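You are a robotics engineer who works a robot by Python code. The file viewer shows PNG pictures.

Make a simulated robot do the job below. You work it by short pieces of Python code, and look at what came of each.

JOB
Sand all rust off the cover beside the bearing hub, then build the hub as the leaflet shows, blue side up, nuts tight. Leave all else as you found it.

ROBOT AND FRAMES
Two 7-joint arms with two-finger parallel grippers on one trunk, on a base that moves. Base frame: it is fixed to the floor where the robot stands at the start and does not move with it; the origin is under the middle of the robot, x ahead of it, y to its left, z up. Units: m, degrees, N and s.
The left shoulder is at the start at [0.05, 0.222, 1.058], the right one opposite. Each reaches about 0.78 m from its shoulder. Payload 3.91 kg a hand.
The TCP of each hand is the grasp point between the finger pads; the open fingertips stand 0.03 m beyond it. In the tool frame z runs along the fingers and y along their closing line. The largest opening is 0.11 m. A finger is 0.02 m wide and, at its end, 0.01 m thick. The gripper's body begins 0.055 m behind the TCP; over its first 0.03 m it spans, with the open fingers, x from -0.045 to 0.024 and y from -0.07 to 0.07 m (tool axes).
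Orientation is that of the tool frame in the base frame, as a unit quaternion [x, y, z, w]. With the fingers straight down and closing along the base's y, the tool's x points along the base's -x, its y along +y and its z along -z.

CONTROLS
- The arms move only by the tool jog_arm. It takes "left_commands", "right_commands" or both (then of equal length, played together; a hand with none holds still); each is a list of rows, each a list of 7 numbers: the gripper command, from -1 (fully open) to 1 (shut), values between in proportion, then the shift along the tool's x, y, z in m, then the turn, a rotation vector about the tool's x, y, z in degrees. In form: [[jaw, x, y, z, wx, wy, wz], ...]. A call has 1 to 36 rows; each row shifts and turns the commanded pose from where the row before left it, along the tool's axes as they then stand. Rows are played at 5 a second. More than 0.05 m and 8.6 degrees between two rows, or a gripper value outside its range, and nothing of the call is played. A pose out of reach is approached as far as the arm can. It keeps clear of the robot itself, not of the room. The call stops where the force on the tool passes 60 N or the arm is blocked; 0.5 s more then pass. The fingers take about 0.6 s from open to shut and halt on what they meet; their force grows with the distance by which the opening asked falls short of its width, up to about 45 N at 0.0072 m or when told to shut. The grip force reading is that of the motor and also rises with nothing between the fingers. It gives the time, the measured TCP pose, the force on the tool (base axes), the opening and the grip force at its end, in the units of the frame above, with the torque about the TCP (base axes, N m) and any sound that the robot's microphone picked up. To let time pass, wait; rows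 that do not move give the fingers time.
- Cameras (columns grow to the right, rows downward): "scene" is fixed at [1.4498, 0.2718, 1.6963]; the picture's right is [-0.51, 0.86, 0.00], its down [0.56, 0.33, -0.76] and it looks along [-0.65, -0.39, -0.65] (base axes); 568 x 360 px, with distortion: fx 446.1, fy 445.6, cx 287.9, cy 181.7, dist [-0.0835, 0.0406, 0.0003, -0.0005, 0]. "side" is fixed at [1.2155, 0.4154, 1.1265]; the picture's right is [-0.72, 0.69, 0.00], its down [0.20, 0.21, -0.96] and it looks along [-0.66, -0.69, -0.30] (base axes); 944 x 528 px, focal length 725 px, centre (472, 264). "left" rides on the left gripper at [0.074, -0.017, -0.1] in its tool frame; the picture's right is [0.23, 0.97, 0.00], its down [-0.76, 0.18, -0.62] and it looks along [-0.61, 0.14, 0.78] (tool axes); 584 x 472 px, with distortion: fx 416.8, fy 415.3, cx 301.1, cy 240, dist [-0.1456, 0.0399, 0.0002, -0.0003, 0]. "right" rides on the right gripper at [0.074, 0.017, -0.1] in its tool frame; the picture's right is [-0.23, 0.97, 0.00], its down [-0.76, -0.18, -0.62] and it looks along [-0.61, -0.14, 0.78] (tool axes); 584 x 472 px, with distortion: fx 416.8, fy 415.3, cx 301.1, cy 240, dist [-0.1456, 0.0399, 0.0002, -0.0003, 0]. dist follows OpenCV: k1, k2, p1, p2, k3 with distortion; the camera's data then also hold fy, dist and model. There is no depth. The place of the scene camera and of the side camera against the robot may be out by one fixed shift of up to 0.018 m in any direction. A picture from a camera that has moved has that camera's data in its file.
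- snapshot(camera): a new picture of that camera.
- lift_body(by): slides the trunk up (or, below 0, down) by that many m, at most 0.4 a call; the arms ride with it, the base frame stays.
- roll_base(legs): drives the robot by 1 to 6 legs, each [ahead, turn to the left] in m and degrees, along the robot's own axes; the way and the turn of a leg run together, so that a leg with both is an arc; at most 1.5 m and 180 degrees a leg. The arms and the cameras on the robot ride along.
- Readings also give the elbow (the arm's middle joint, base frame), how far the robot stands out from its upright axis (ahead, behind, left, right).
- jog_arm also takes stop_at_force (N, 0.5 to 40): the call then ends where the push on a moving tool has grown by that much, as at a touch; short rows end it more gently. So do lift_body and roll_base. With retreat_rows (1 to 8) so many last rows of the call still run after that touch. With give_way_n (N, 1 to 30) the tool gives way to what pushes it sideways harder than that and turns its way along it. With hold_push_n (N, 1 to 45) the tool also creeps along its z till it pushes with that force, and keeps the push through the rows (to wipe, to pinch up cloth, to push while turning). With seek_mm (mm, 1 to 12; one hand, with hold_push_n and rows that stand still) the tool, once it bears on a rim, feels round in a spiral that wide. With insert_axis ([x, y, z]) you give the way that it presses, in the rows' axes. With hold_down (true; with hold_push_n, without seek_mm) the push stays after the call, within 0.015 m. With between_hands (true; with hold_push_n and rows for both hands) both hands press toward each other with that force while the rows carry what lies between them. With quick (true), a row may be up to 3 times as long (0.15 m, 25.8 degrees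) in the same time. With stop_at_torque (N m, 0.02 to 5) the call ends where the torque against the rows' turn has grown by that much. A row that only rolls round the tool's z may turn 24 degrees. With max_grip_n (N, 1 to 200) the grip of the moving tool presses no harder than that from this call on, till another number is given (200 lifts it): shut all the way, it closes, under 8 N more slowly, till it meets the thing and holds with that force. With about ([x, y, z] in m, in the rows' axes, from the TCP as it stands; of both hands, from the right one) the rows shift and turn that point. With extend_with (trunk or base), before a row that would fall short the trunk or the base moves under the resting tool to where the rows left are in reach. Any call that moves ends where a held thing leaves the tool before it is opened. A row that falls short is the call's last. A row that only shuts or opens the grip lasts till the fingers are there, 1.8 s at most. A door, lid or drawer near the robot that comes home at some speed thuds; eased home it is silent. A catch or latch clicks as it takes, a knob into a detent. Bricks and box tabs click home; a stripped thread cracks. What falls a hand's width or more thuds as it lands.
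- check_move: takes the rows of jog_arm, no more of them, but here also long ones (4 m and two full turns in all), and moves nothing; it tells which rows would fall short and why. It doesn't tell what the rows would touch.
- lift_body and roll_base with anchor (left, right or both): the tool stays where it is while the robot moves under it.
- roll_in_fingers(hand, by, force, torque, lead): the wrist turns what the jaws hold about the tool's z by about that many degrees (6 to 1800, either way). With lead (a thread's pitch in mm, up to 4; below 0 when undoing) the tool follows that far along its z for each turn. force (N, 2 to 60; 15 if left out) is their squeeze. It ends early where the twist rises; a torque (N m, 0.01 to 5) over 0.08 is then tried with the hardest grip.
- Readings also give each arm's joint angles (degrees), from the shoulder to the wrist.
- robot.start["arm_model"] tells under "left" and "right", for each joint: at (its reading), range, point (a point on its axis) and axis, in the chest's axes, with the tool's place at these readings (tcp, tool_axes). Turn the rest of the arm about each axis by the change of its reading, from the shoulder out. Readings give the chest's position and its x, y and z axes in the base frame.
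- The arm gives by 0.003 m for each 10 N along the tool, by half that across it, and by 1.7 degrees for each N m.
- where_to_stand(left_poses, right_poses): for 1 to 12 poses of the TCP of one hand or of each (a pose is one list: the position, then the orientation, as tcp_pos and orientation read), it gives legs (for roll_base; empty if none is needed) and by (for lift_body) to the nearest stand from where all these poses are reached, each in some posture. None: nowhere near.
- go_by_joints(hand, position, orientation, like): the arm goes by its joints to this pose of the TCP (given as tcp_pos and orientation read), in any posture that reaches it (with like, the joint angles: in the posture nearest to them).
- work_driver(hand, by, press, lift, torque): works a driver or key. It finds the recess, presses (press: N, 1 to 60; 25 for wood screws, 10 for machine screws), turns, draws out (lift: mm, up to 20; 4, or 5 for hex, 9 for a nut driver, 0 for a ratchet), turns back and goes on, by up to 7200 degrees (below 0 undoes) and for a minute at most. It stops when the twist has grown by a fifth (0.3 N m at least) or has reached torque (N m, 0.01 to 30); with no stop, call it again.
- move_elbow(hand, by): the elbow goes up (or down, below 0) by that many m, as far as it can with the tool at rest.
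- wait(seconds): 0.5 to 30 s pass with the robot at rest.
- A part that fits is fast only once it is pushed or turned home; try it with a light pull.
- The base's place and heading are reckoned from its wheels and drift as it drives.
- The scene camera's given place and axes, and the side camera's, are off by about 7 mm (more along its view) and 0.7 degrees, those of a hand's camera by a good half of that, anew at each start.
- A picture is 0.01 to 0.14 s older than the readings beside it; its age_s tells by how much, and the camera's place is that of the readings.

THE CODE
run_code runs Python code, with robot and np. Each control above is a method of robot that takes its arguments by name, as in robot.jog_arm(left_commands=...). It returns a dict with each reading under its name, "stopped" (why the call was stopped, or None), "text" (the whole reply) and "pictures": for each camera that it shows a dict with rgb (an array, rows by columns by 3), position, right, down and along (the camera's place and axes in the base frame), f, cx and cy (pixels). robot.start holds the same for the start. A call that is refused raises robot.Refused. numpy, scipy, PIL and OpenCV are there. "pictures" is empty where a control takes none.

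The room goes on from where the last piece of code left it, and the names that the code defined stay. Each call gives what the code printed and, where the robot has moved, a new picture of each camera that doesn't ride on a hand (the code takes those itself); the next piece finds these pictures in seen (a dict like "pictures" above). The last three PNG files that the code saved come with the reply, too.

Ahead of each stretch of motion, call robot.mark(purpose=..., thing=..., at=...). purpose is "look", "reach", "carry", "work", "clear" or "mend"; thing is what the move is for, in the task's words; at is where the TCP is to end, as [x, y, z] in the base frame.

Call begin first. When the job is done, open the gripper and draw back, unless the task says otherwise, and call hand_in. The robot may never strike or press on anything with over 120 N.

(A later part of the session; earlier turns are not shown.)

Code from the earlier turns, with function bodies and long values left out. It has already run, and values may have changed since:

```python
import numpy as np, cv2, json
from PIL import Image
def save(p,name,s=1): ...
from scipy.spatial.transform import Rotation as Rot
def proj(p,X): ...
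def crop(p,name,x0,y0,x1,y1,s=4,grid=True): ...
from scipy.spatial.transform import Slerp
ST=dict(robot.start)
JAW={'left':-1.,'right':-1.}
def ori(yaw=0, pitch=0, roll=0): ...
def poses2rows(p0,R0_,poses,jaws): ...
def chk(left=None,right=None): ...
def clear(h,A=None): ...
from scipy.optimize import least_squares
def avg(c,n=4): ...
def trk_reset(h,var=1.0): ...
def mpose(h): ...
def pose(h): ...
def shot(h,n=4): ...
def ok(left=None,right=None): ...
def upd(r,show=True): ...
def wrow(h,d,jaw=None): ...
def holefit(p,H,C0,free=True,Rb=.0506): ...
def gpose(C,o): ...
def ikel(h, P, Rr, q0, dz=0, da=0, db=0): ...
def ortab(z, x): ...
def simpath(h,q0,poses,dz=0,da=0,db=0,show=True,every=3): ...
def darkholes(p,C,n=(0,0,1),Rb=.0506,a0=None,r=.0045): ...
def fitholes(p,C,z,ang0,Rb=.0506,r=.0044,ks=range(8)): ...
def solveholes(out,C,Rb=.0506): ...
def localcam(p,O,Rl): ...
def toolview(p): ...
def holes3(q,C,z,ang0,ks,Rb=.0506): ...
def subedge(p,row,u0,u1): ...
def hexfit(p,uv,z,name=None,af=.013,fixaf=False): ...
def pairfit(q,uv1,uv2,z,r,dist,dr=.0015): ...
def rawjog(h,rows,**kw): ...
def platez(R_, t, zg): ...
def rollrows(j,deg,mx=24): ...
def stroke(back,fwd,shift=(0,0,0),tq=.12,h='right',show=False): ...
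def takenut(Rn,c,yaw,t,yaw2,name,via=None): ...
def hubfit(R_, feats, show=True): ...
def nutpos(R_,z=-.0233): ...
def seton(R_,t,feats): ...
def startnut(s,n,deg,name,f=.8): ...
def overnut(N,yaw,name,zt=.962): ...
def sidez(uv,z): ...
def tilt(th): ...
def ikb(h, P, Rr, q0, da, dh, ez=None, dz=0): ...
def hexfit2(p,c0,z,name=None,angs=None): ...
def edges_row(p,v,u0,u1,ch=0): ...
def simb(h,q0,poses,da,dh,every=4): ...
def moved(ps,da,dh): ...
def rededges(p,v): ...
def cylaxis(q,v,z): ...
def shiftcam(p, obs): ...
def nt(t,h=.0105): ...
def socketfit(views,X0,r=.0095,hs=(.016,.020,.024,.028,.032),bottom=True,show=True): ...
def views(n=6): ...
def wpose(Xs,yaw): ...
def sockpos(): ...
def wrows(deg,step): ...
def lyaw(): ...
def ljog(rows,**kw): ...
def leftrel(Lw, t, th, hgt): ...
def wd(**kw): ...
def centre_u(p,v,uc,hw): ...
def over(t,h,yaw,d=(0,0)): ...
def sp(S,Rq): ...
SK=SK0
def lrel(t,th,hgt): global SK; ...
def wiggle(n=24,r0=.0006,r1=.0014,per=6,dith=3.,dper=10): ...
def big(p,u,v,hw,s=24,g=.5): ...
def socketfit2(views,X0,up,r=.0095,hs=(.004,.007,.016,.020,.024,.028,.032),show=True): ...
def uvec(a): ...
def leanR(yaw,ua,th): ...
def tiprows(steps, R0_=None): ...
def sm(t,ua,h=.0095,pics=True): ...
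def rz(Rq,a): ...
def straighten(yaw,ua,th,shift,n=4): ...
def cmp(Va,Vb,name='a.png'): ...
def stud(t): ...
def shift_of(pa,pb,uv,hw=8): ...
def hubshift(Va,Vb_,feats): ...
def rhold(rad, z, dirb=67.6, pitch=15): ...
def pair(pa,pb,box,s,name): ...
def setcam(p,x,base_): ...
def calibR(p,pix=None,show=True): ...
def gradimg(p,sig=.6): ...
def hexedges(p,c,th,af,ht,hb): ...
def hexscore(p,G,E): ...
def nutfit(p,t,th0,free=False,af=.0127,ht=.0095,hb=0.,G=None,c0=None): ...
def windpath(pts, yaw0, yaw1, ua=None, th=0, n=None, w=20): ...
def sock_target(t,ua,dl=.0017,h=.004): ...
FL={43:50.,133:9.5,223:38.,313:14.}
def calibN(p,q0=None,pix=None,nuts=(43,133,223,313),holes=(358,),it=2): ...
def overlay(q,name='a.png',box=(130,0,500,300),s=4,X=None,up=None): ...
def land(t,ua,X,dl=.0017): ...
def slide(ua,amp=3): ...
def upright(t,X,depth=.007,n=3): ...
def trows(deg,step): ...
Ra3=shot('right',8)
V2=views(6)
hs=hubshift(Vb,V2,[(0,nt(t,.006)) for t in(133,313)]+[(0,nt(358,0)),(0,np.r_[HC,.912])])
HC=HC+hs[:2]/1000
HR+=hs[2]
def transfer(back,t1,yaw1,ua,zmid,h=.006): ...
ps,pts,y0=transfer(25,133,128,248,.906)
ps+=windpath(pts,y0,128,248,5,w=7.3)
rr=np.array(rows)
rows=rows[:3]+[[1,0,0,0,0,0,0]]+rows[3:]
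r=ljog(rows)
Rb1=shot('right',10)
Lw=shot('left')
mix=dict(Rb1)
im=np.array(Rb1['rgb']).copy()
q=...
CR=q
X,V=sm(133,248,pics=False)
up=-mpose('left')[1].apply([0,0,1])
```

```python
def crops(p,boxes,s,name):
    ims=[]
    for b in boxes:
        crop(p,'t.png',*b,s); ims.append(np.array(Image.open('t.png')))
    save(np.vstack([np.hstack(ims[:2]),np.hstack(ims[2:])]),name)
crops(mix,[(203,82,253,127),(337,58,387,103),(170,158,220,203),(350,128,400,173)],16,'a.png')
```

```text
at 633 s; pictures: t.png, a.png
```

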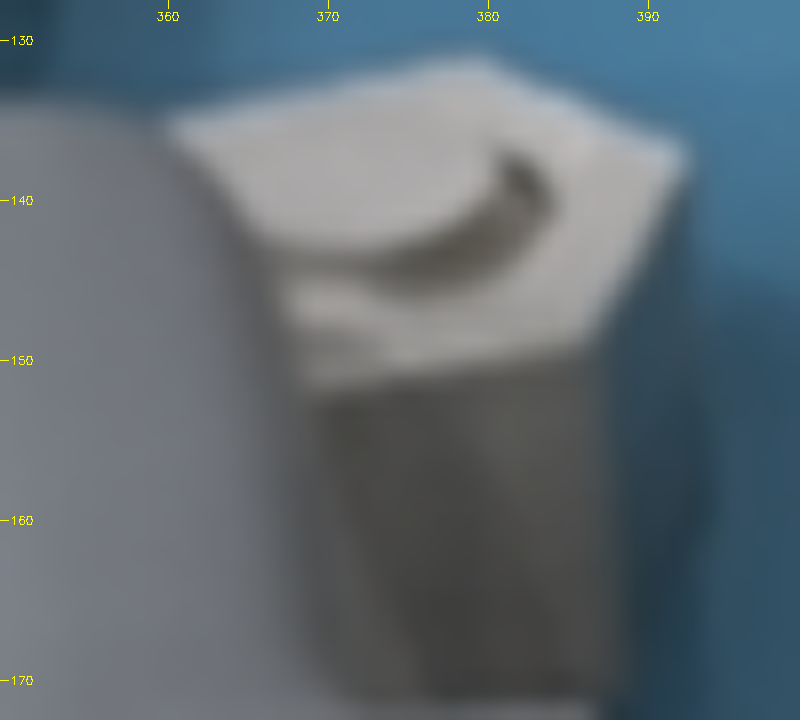

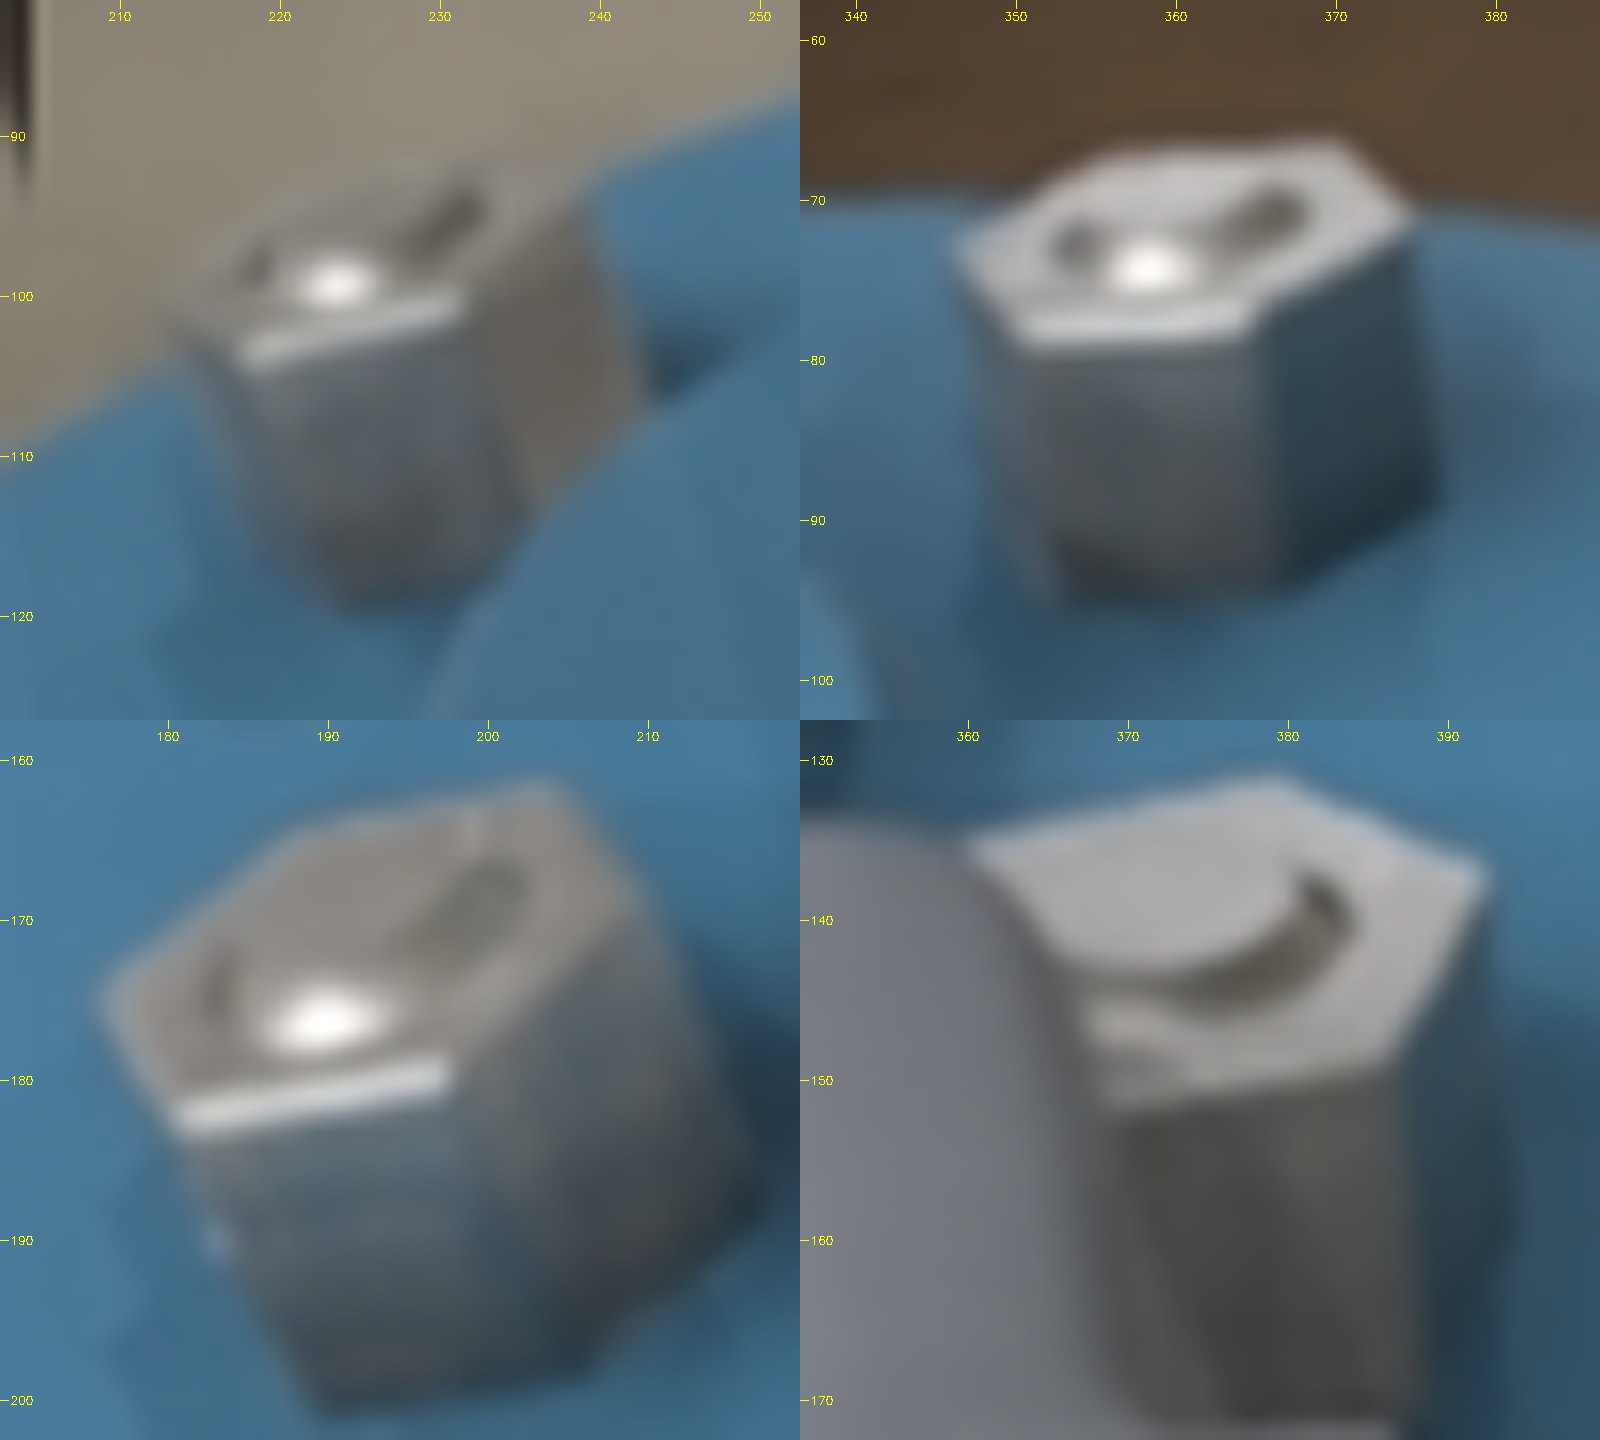

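```python
org={133:(203,82,0,0),43:(337,58,800,0),223:(170,158,0,720),313:(350,128,800,720)}
pk={133:[(168,318,1),(245,372,1),(466,320,1),(582,190,1),(335,622,0)],
    43:[(950,243,1),(1022,345,1),(1252,333,1),(1416,218,1),(1342,138,1),(1102,150,1),(1058,610,0),(1288,598,0),(1445,512,0)],
    223:[(97,997,1),(180,1138,1),(456,1098,1),(632,905,1),(555,780,1),(296,826,1),(312,1425,0),(588,1382,0),(768,1208,0)],
    313:[(1280,775,1),(1490,868,1),(1392,1062,1),(1100,1108,1)]}
obs=[]
for t,L_ in pk.items():
    x0,y0,ox,oy=org[t]
    for a,b,top in L_:
        uv=np.array([(a-ox)/16-.5+x0,(b-oy)/16-.5+y0]); k=np.argmin([np.linalg.norm(proj(CR,nt(t,.0095*top)+uvec(FL[t]+30+60*k)*.0075)[0]-uv) for k in range(6)]); obs.append((t,k,top,uv))
ts_=[133,43,223,313]; q0=dict(CR)
def f(x):
    q=setcam(q0,x[:6],q0); X=[nt(t,(x[11]-(.0005 if t in(43,223) else 0))*top)+uvec(x[6+ts_.index(t)]+30+60*k)*x[10] for t,k,top,uv in obs]
    return np.r_[(proj(q,X)-[o[3] for o in obs]).ravel(),(x[11]-.0095)*1000]
s=least_squares(f,np.r_[np.zeros(6),[FL[t] for t in ts_],.0075,.0095],x_scale=[.001]*3+[.005]*3+[1]*4+[.001]*2,loss='soft_l1',f_scale=.5)
print(s.x.round(4),np.sqrt((s.fun**2).mean()).round(2)); CR=setcam(q0,s.x[:6],q0)
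for i,t in enumerate(ts_): FL[t]=s.x[6+i]
X,V=sm(133,248,pics=False); up=-mpose('left')[1].apply([0,0,1])
overlay(V[1],'b.png',(180,10,280,130),8,X,up); overlay(CR,'a.png',s=3)
```

```text
[-4.40000e-03  3.70000e-03  5.00000e-04 -1.12000e-02 -1.21000e-02
 -2.13000e-02  9.79590e+00  4.87411e+01  6.62910e+00  1.19241e+01
  7.50000e-03  9.70000e-03] 0.97
socket [ 0.5765 -0.2039  0.8934] n 38 rms 0.78
socket-nut mm [ 0.2  -3.4   5.32] along u 3.08 across 1.46 | fit-FK [ 1.5 -0.1  1.8] lean 5.1
at 633 s; pictures: b.png, a.png
```

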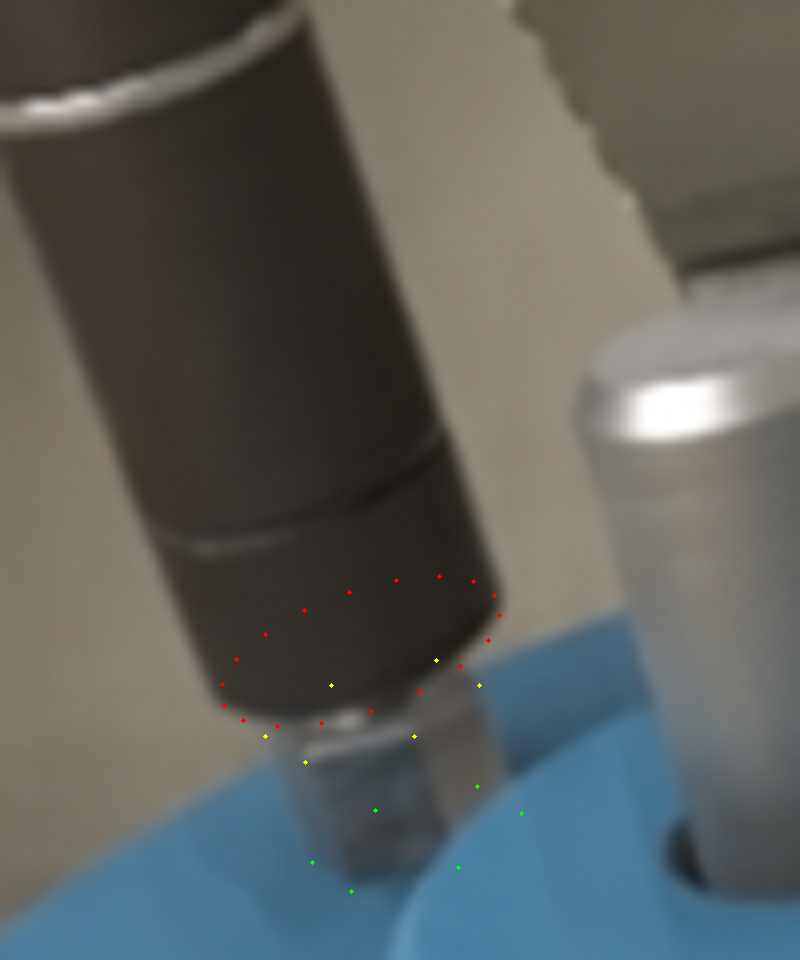

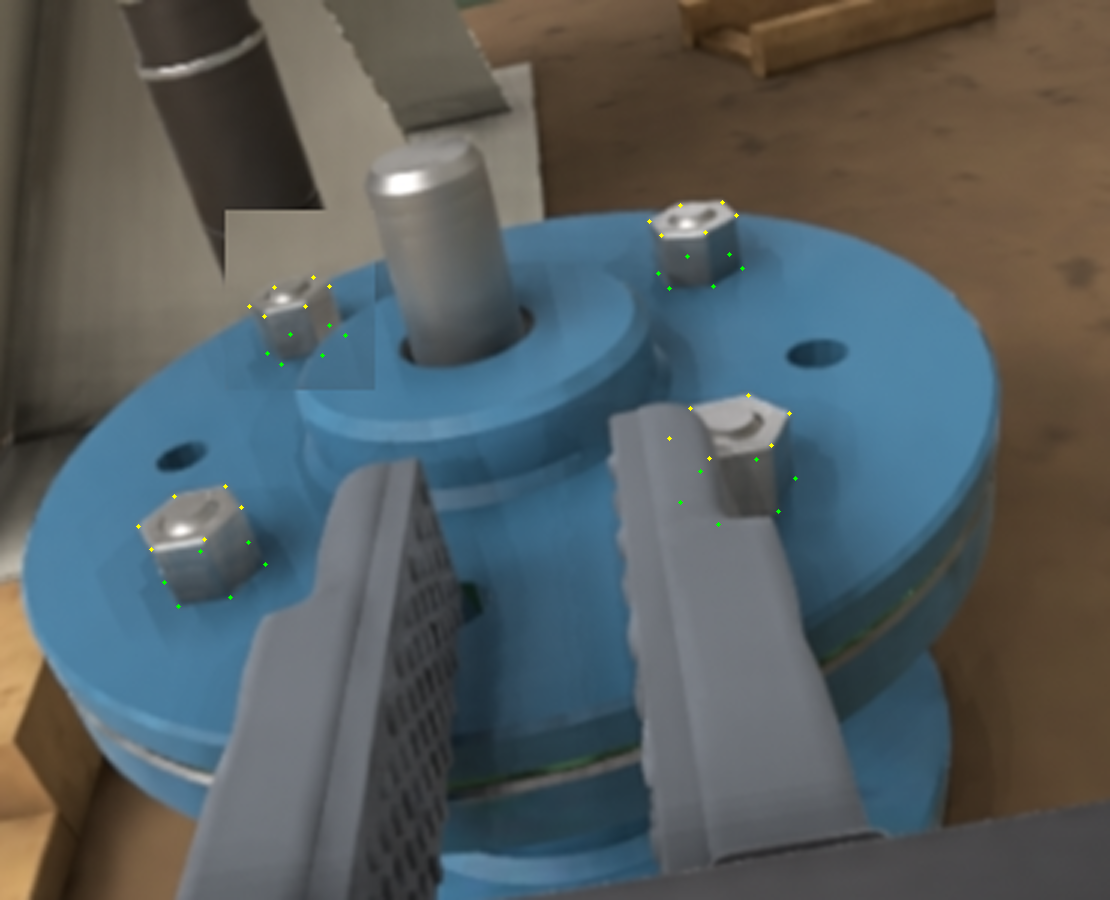

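```python
def land(t,ua,X,dl=.0016,dyaw=0):
    trk_reset('left'); d=nt(t,.0095)+uvec(ua)*dl-X; h=-d[2]-.0003; dxy=np.r_[d[:2],0]; R1=pose('left')[1]
    st=[(dxy*.7+[0,0,-(h-.002)*.4],rz(R1,-dyaw*.5)),(dxy+[0,0,-(h-.002)],rz(R1,-dyaw)),(dxy+[0,0,-(h-.001)],rz(R1,-dyaw)),(dxy+[0,0,-h],rz(R1,-dyaw))]
    return ljog(tiprows(st),about=list(map(float,SK)))
robot.mark(purpose='work',thing='socket wrench onto the nut',at=list(map(float,mpose('left')[0]-[0,0,.012])))
r=land(133,248,X,dyaw=1.6)
X,V=sm(133,248,pics=False)
d=(X-nt(133,.0095))*1000
if .6<d@uvec(248)<2.9 and abs(d@uvec(338))<1.1:
    r=slide(248); X,V=sm(133,248,pics=False)
overlay(V[1],X=X,up=-mpose('left')[1].apply([0,0,1]),s=3)
```

```text
t 634.3 stop None | z 1.0768 yaw 128.6 w 0.0172 F [-0.2, -0.2, -3.0] T [-0.04, 0.01, -0.03] J7 66.8
socket [ 0.5745 -0.2017  0.8886] n 35 rms 0.59
socket-nut mm [-1.77 -1.16  0.47] along u 1.74 across -1.21 | fit-FK [-0.4  0.6  2.6] lean 4.9
at 634 s; pictures: scene, side, a.png
```

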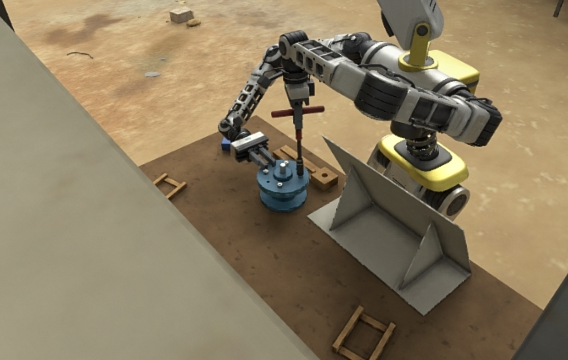

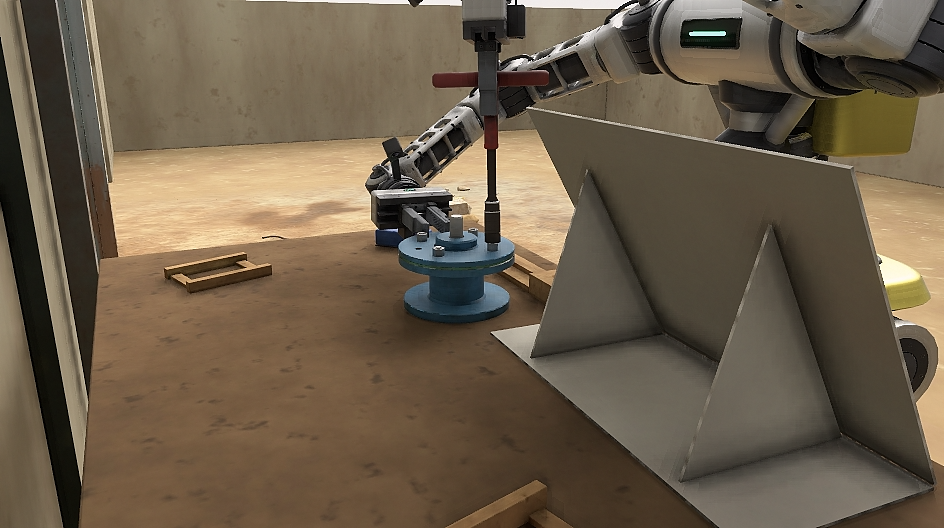

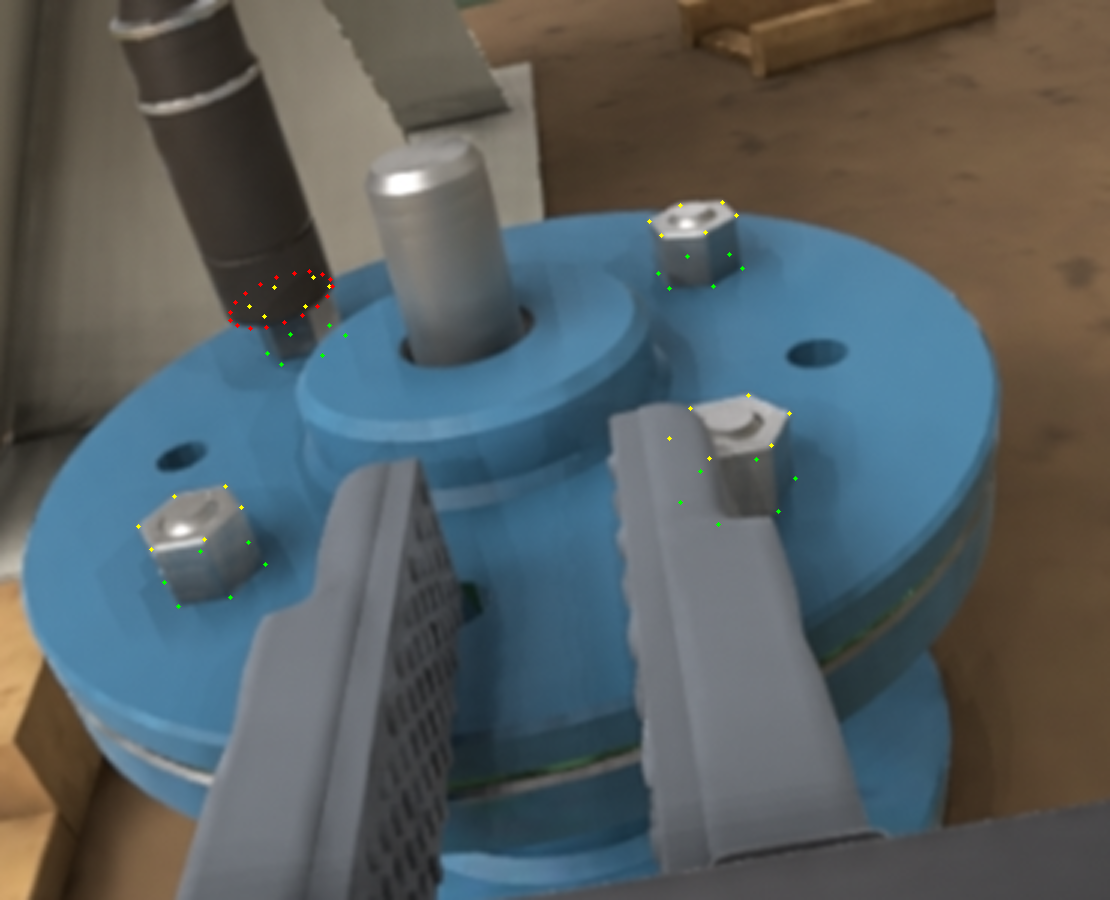

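```python
def slide(ua,amp=3,e=0.):
    R1=pose('left')[1]
    st=[(-uvec(ua)*s/1000-uvec(ua+90)*e/1000,rz(R1,a*amp/3)) for s,a in[(0,0),(1,0),(2,2),(2.8,0),(3.2,-2),(3.4,0),(3.5,3),(3.5,0),(3.5,-3),(3.5,0)]]
    return ljog(tiprows(st),about=list(map(float,SK)),hold_push_n=3)
r=slide(248,e=-1.0); X,V=sm(133,248,pics=False); print(ST['right_contact_force'],r.get('right_still pressing with'))
overlay(V[1],X=X,up=-mpose('left')[1].apply([0,0,1]),s=3)
```

```text
t 636.8 stop None | z 1.0713 yaw 128.2 w 0.0172 F [-0.4, -1.3, -1.5] T [-0.25, 0.06, 0.02] J7 67.0
socket [ 0.5765 -0.199   0.8801] n 38 rms 0.84
socket-nut mm [ 0.23  1.56 -8.  ] along u -1.53 across -0.37 | fit-FK [ 0.6  0.6 -0.3] lean 4.6
[-3.1, -1.0, 38.7] 38
at 637 s; pictures: scene, side, a.png
```

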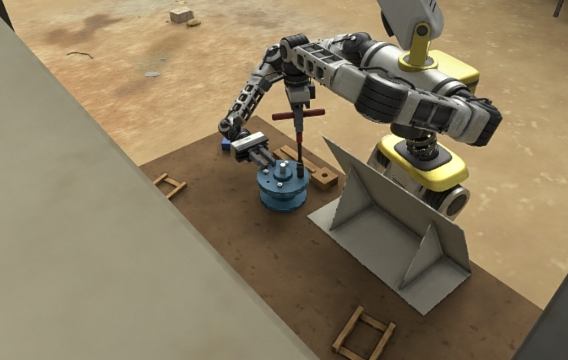

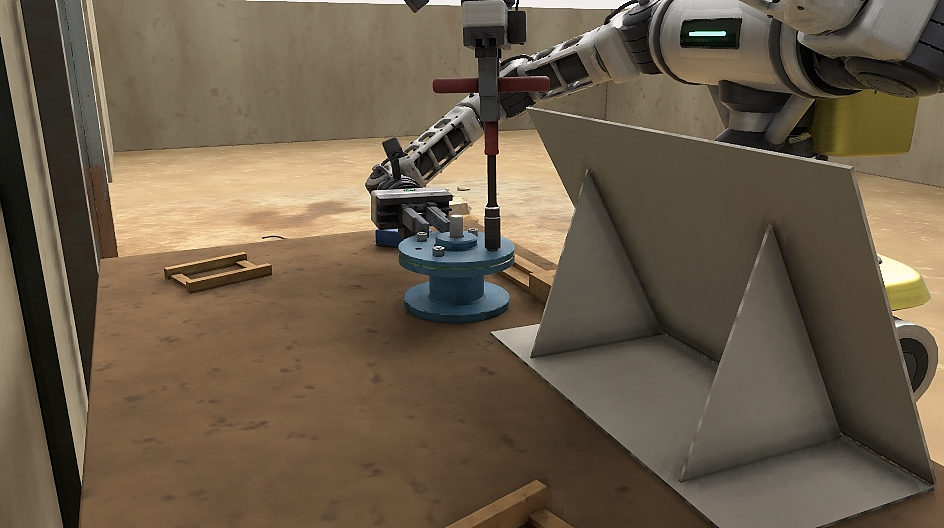

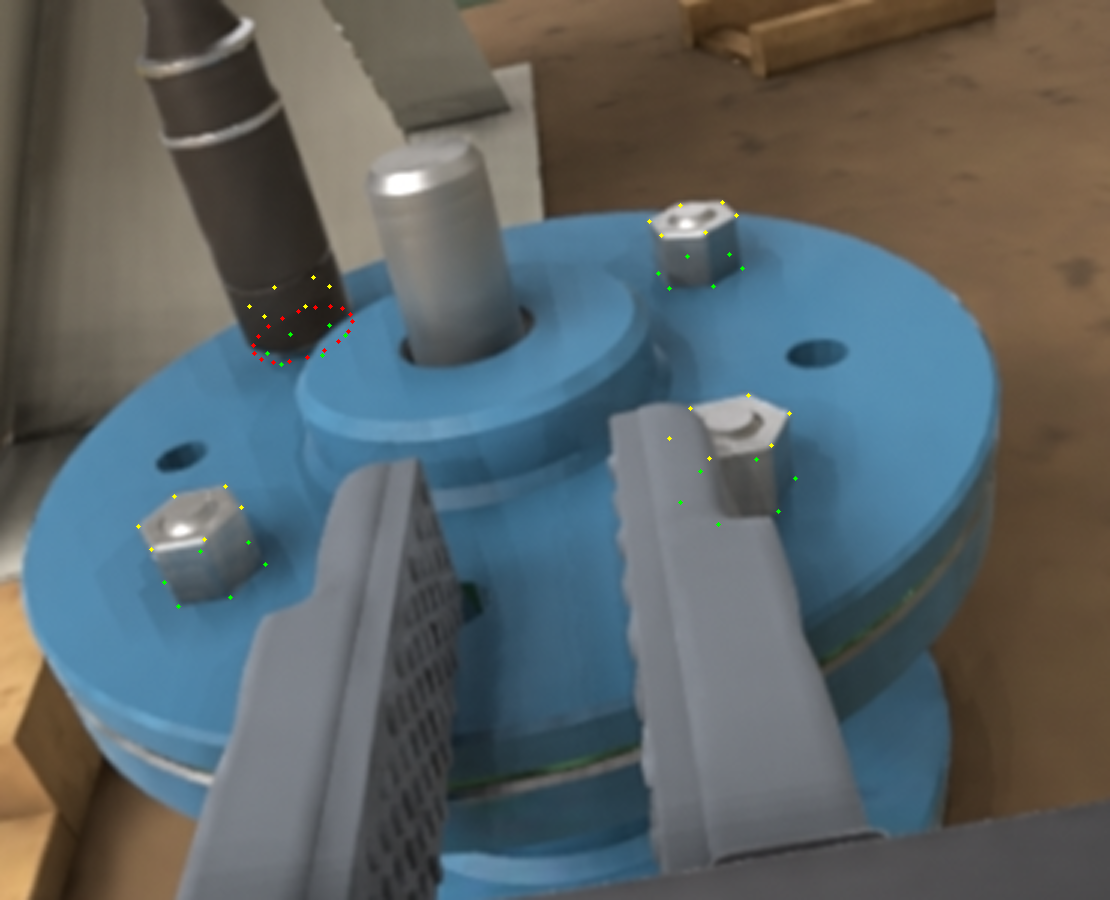

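```python
Xe=X.copy(); Xe[2]=nt(133,.0095)[2]-.0053
r=upright(133,Xe,depth=.0063)
Sh=avg('side',4); crop(Sh,'b.png',420,50,580,260,4)
print(clear('left'),mpose('left')[0])
assert ST['left_tcp_pos'][2]>1.069
robot.mark(purpose='work',thing='tighten the nut',at=list(map(float,mpose('left')[0])))
r=ljog(trows(205,6),stop_at_torque=1.55); print(clear('left'),ST['right_contact_force'],r.get('right_still pressing with'))
Rb2=shot('right',8); pair(Rb1,Rb2,(130,0,500,300),2,'a.png')
```

```text
t 637.9 stop None | z 1.0717 yaw 128.2 w 0.0172 F [-0.5, -0.5, -1.9] T [-0.13, 0.06, -0.03] J7 68.5
[0.168, 0.2, 0.073] [ 0.5743 -0.2021  1.0717]
STOP: stopped in row 32 (left hand): the torque grew by the amount asked; the commanded pose is now the measured one
t 645.4 stop stopped in row 32 (left hand): the torque grew by the amount asked; the commanded pose is now the measured one | z 1.0709 yaw -47.3 w 0.0228 F [1.5, 2.6, -2.2] T [-0.02, 0.05, 0.91] J7 -104.0
[0.132, 0.158, 0.074] [-3.1, -1.9, 37.3] 38
at 645 s; pictures: scene, side, b.png, a.png
```

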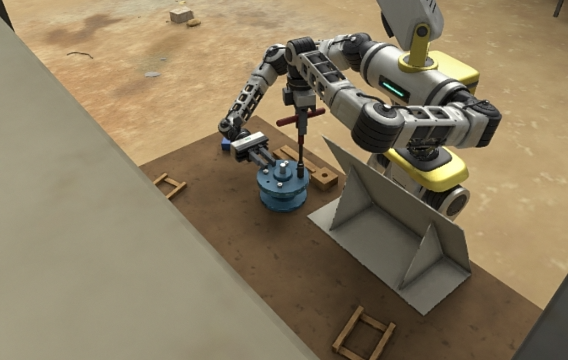

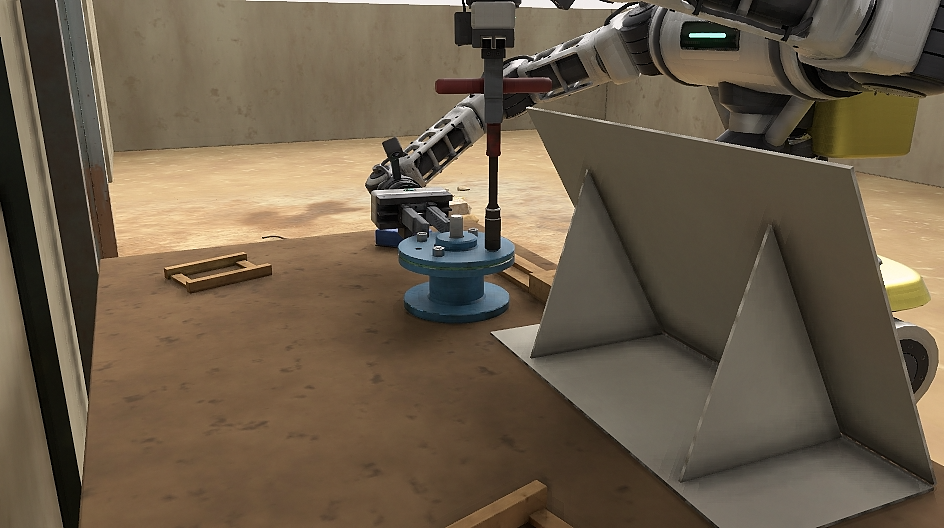

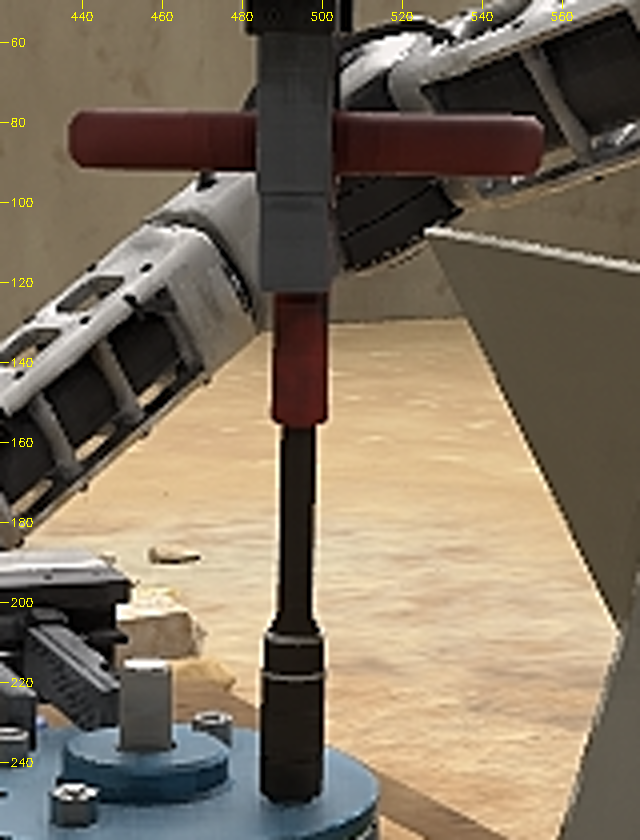

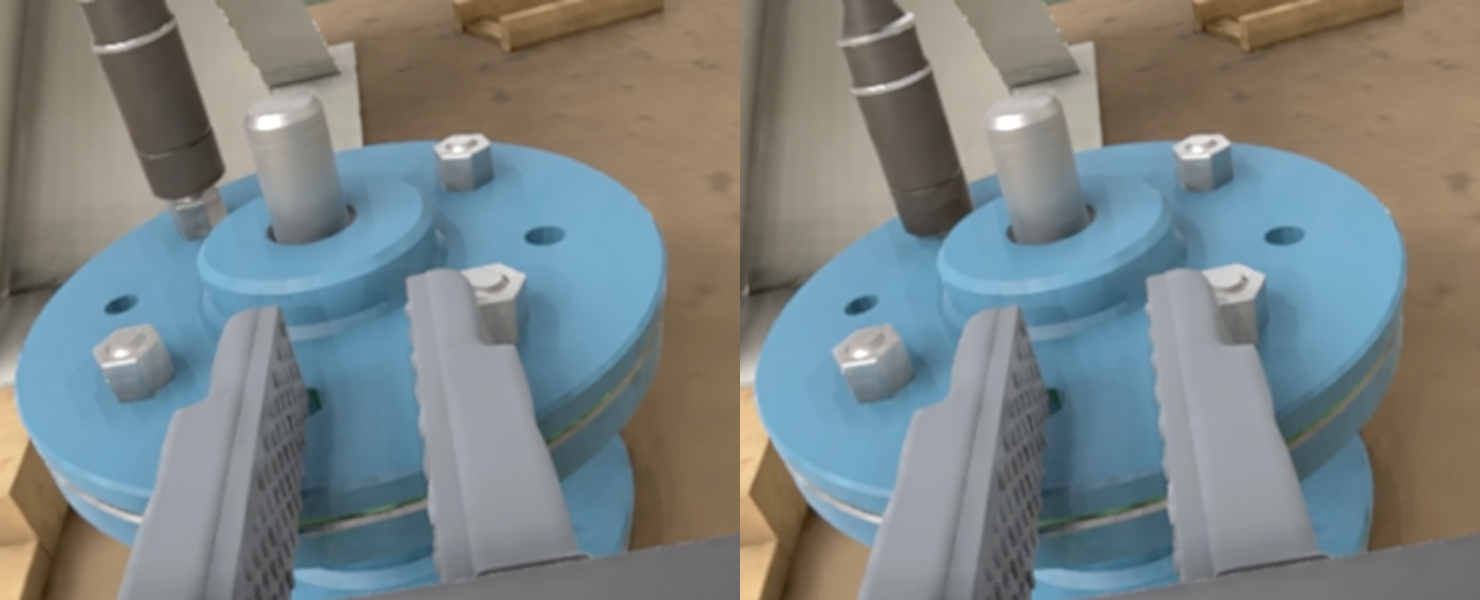

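```python
Mc=np.c_[CR['right'],CR['down'],CR['along']]; Mr=np.c_[Rb2['right'],Rb2['down'],Rb2['along']]
Rt=Rot.from_matrix(Mc@np.linalg.inv(Mr))*Rb2['R']; off=Rb2['R'].inv().apply(np.array(Rb2['position'])-Rb2['P']); Pt=np.array(CR['position'])-Rt.apply(off)
print(Pt.round(4),mpose('right')[0])
for x in(-.01,.01):
    c=Pt+Rt.apply([x,.0203,.03]); print(c.round(4),np.linalg.norm(c[:2]-stud(313)).round(4),np.degrees(np.arctan2(*(c[:2]-stud(313))[::-1])))
Lw=shot('left'); save(Lw,'a.png',1.5)
```

```text
[ 0.574  -0.3252  0.8901] [ 0.5717 -0.3242  0.893 ]
[ 0.6036 -0.305   0.8787] 0.013 -130.5008365683724
[ 0.6038 -0.3039  0.8986] 0.012 -133.36197019595963
at 645 s; pictures: a.png
```

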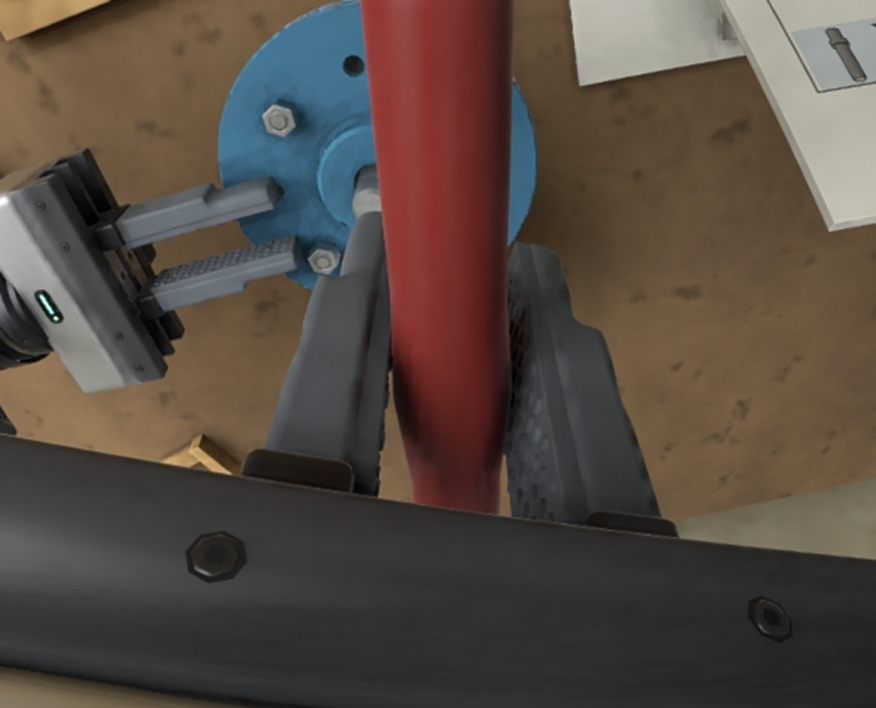

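```python
FKO=np.array([.0015,.0003,.002])
ps,pts,y0=transfer(20,313,130.5,10.5,.937)
ps=ps[:3]+[ps[2]]+ps[3:]; ps+=windpath(pts,y0,130.5,10.5,5,w=15); ps.append(ps[-1])
rows=poses2rows(*pose('left'),ps,[1]*len(ps)); print(len(rows),np.linalg.norm(np.array(rows)[:,4:],axis=1).max())
print(np.round([p[0]+p[1].apply(SK) for p in ps],3))
trk_reset('right'); Pr,Rr_=pose('right'); tipc=np.array([-.01,0,.03]); C0=Pr+Rr_.apply(tipc)
def rp(d,a): Rq=Rr_*Rot.from_euler('y',-a,degrees=True); return (C0+np.array(d)-Rq.apply(tipc),Rq)
print('pitch then',np.degrees(np.arcsin(-rp([0,0,0],5)[1].apply([0,0,1])[2])))
sh=uvec(158)*.012+uvec(248)*.001
pr=[(Pr,Rr_)]*4+[rp([0,0,z],0) for z in(.008,.016,.024)]+[rp(sh*f+[0,0,.025],5*f) for f in(.25,.5,.75,1)]
pr+=[pr[-1]]*(len(ps)-len(pr)); rr=poses2rows(Pr,Rr_,pr,[JAW['right']]*len(pr))
chk(left=rows,right=rr)
```

```text
19 14.390157590368558
[[ 0.577 -0.196  0.879]
 [ 0.577 -0.196  0.879]
 [ 0.577 -0.196  0.879]
 [ 0.577 -0.196  0.879]
 [ 0.577 -0.196  0.884]
 [ 0.577 -0.196  0.891]
 [ 0.578 -0.198  0.899]
 [ 0.58  -0.203  0.913]
 [ 0.582 -0.21   0.922]
 [ 0.585 -0.22   0.929]
 [ 0.59  -0.233  0.935]
 [ 0.595 -0.246  0.937]
 [ 0.599 -0.259  0.935]
 [ 0.604 -0.272  0.929]
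 [ 0.608 -0.282  0.922]
 [ 0.61  -0.289  0.913]
 [ 0.612 -0.294  0.9  ]
 [ 0.612 -0.295  0.892]
 [ 0.612 -0.295  0.892]]
pitch then 9.119378632847425
every row is in reach
at 645 s; pictures: scene, side
```

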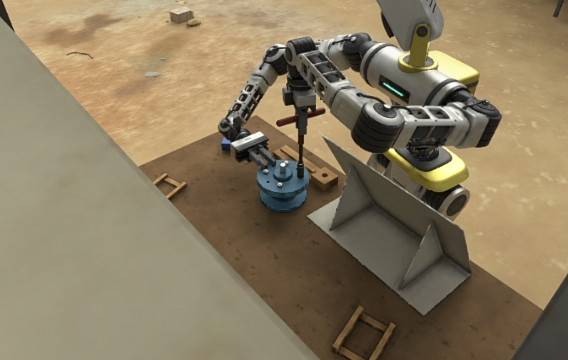

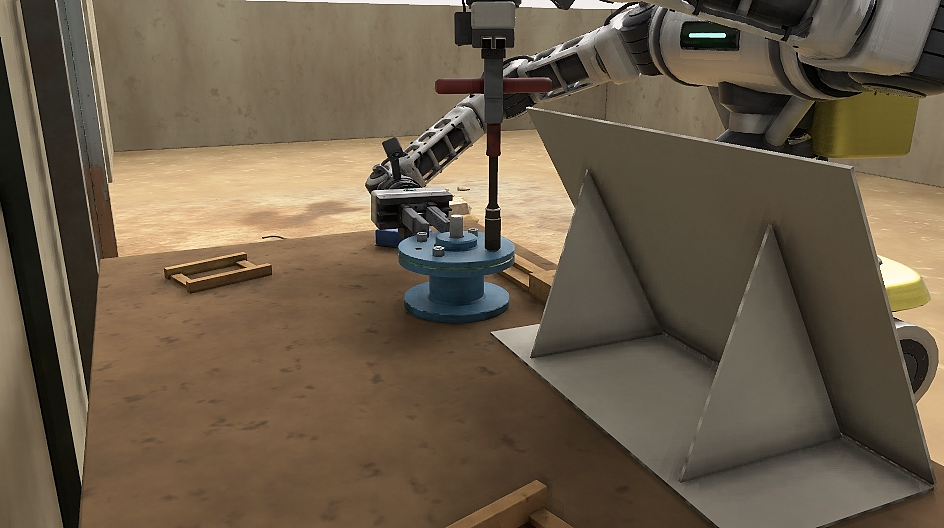

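```python
P,Rr=pose('left'); print((Rr*ori(lyaw()).inv()).as_rotvec(degrees=True),P)
y00=lyaw(); S0=np.r_[stud(133)-FKO[:2],sockpos()[2]]; Pe,Re=sp(S0,ori(y00+20)); sl=Slerp([0,1],Rot.concatenate([Rr,Re]))
ps=[(P+(Pe-P)*f,sl(f)) for f in(1/3,2/3,1,1)]+[sp(S0+[0,0,.005],Re),sp(S0+[0,0,.012],Re)]
pts[0]=S0+[0,0,.012]; ps+=windpath(pts,y00+20,130.5,10.5,5,w=15); ps.append(ps[-1])
rows=poses2rows(P,Rr,ps,[1]*len(ps)); assert len(rows)==len(rr); ok(left=rows,right=rr)
robot.mark(purpose='carry',thing='socket wrench to the last nut',at=list(map(float,ps[-1][0])))
r=robot.jog_arm(left_commands=rows,right_commands=rr,quick=True); upd(r,False); trk_reset('left'); trk_reset('right')
print(r['stopped'],lyaw(),ST['left_gripper_width'],ST['left_joint angles'],ST['left_contact_force'],'R',ST['right_contact_force'],mpose('right')[0],mpose('right')[0]+mpose('right')[1].apply(tipc),'pitch',np.degrees(np.arcsin(-mpose('right')[1].apply([0,0,1])[2])))
Rc0=shot('right',6); save(Rc0,'a.png',1.5)
```

```text
[ 1.3056068  -0.44666185  0.01499596] [ 0.5756 -0.2008  1.0709]
None 129.0 0.0172 [112.2, -13.6, -96.0, 54.1, -61.0, 92.2, 46.7] [0.6, -0.2, -1.7] R [0.6, 0.4, 1.0] [ 0.5605 -0.3188  0.9007] [ 0.57093544 -0.29346929  0.8849058 ] pitch 11.52935351737884
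at 650 s; pictures: scene, side, a.png
```

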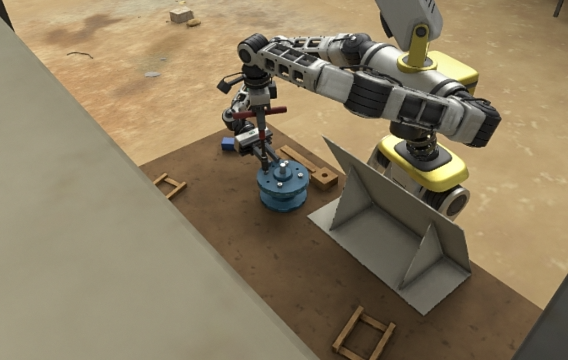

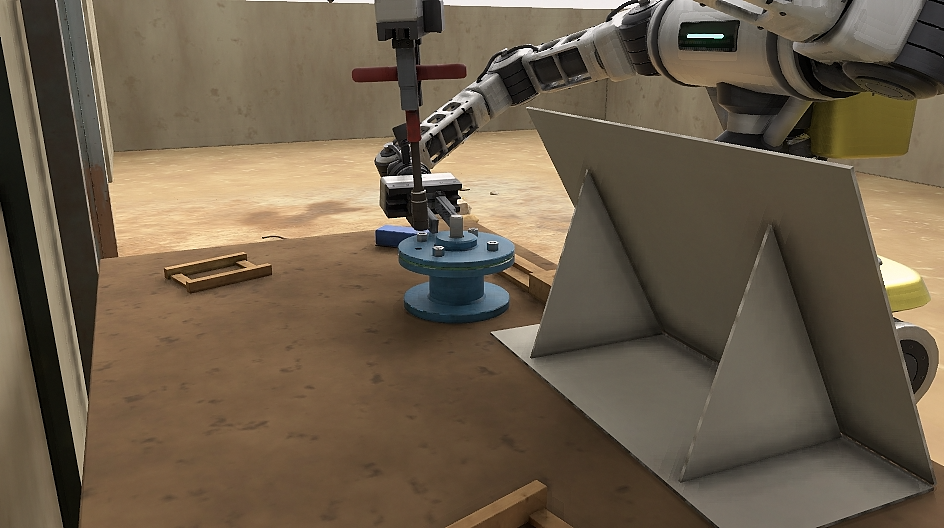

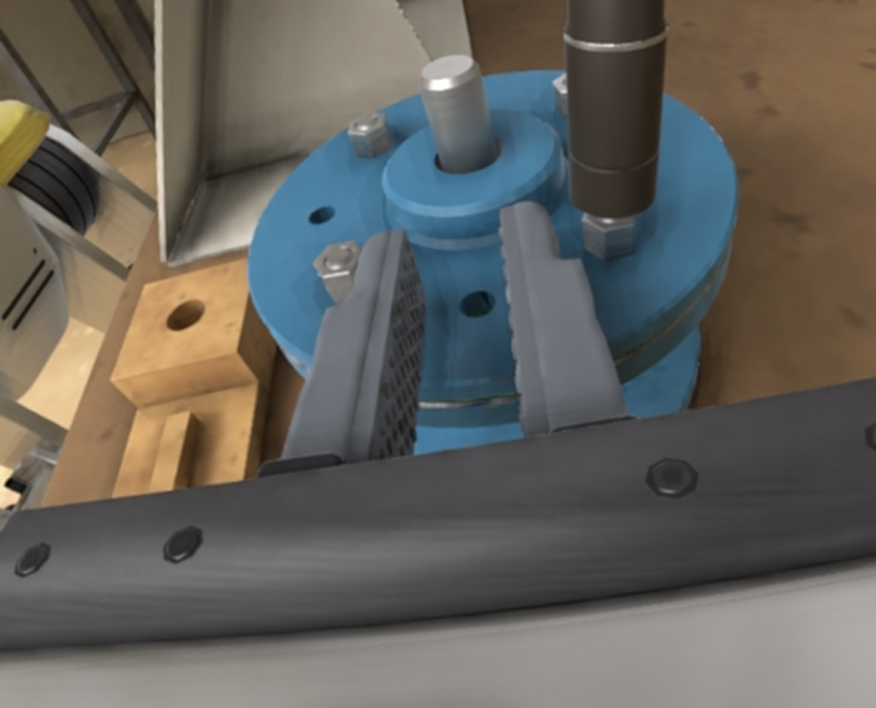

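```python
Pr,Rr_=mpose('right'); dn=Rr_.inv().apply([0,0,-1])
robot.mark(purpose='work',thing='hold the hub down',at=list(map(float,Pr-[0,0,.006])))
r=robot.jog_arm(right_commands=[wrow('right',[0,0,-.003])]+[[JAW['right'],0,0,0,0,0,0]]*4,hold_push_n=36,hold_down=True,insert_axis=list(map(float,dn))); upd(r,False); trk_reset('right'); trk_reset('left')
print(r['stopped'],ST['right_contact_force'],r.get('right_still pressing with'),ST['left_contact_force'])
Rc1=shot('right',10); save(Rc1,'b.png',1.5)
crops(Rc1,[(218,78,268,123),(345,50,395,95),(197,160,247,205),(378,130,428,175)],16,'a.png')
```

```text
None [-0.6, -1.0, 35.6] 36 [0.9, -0.8, -2.5]
at 651 s; pictures: scene, side, b.png, t.png, a.png
```

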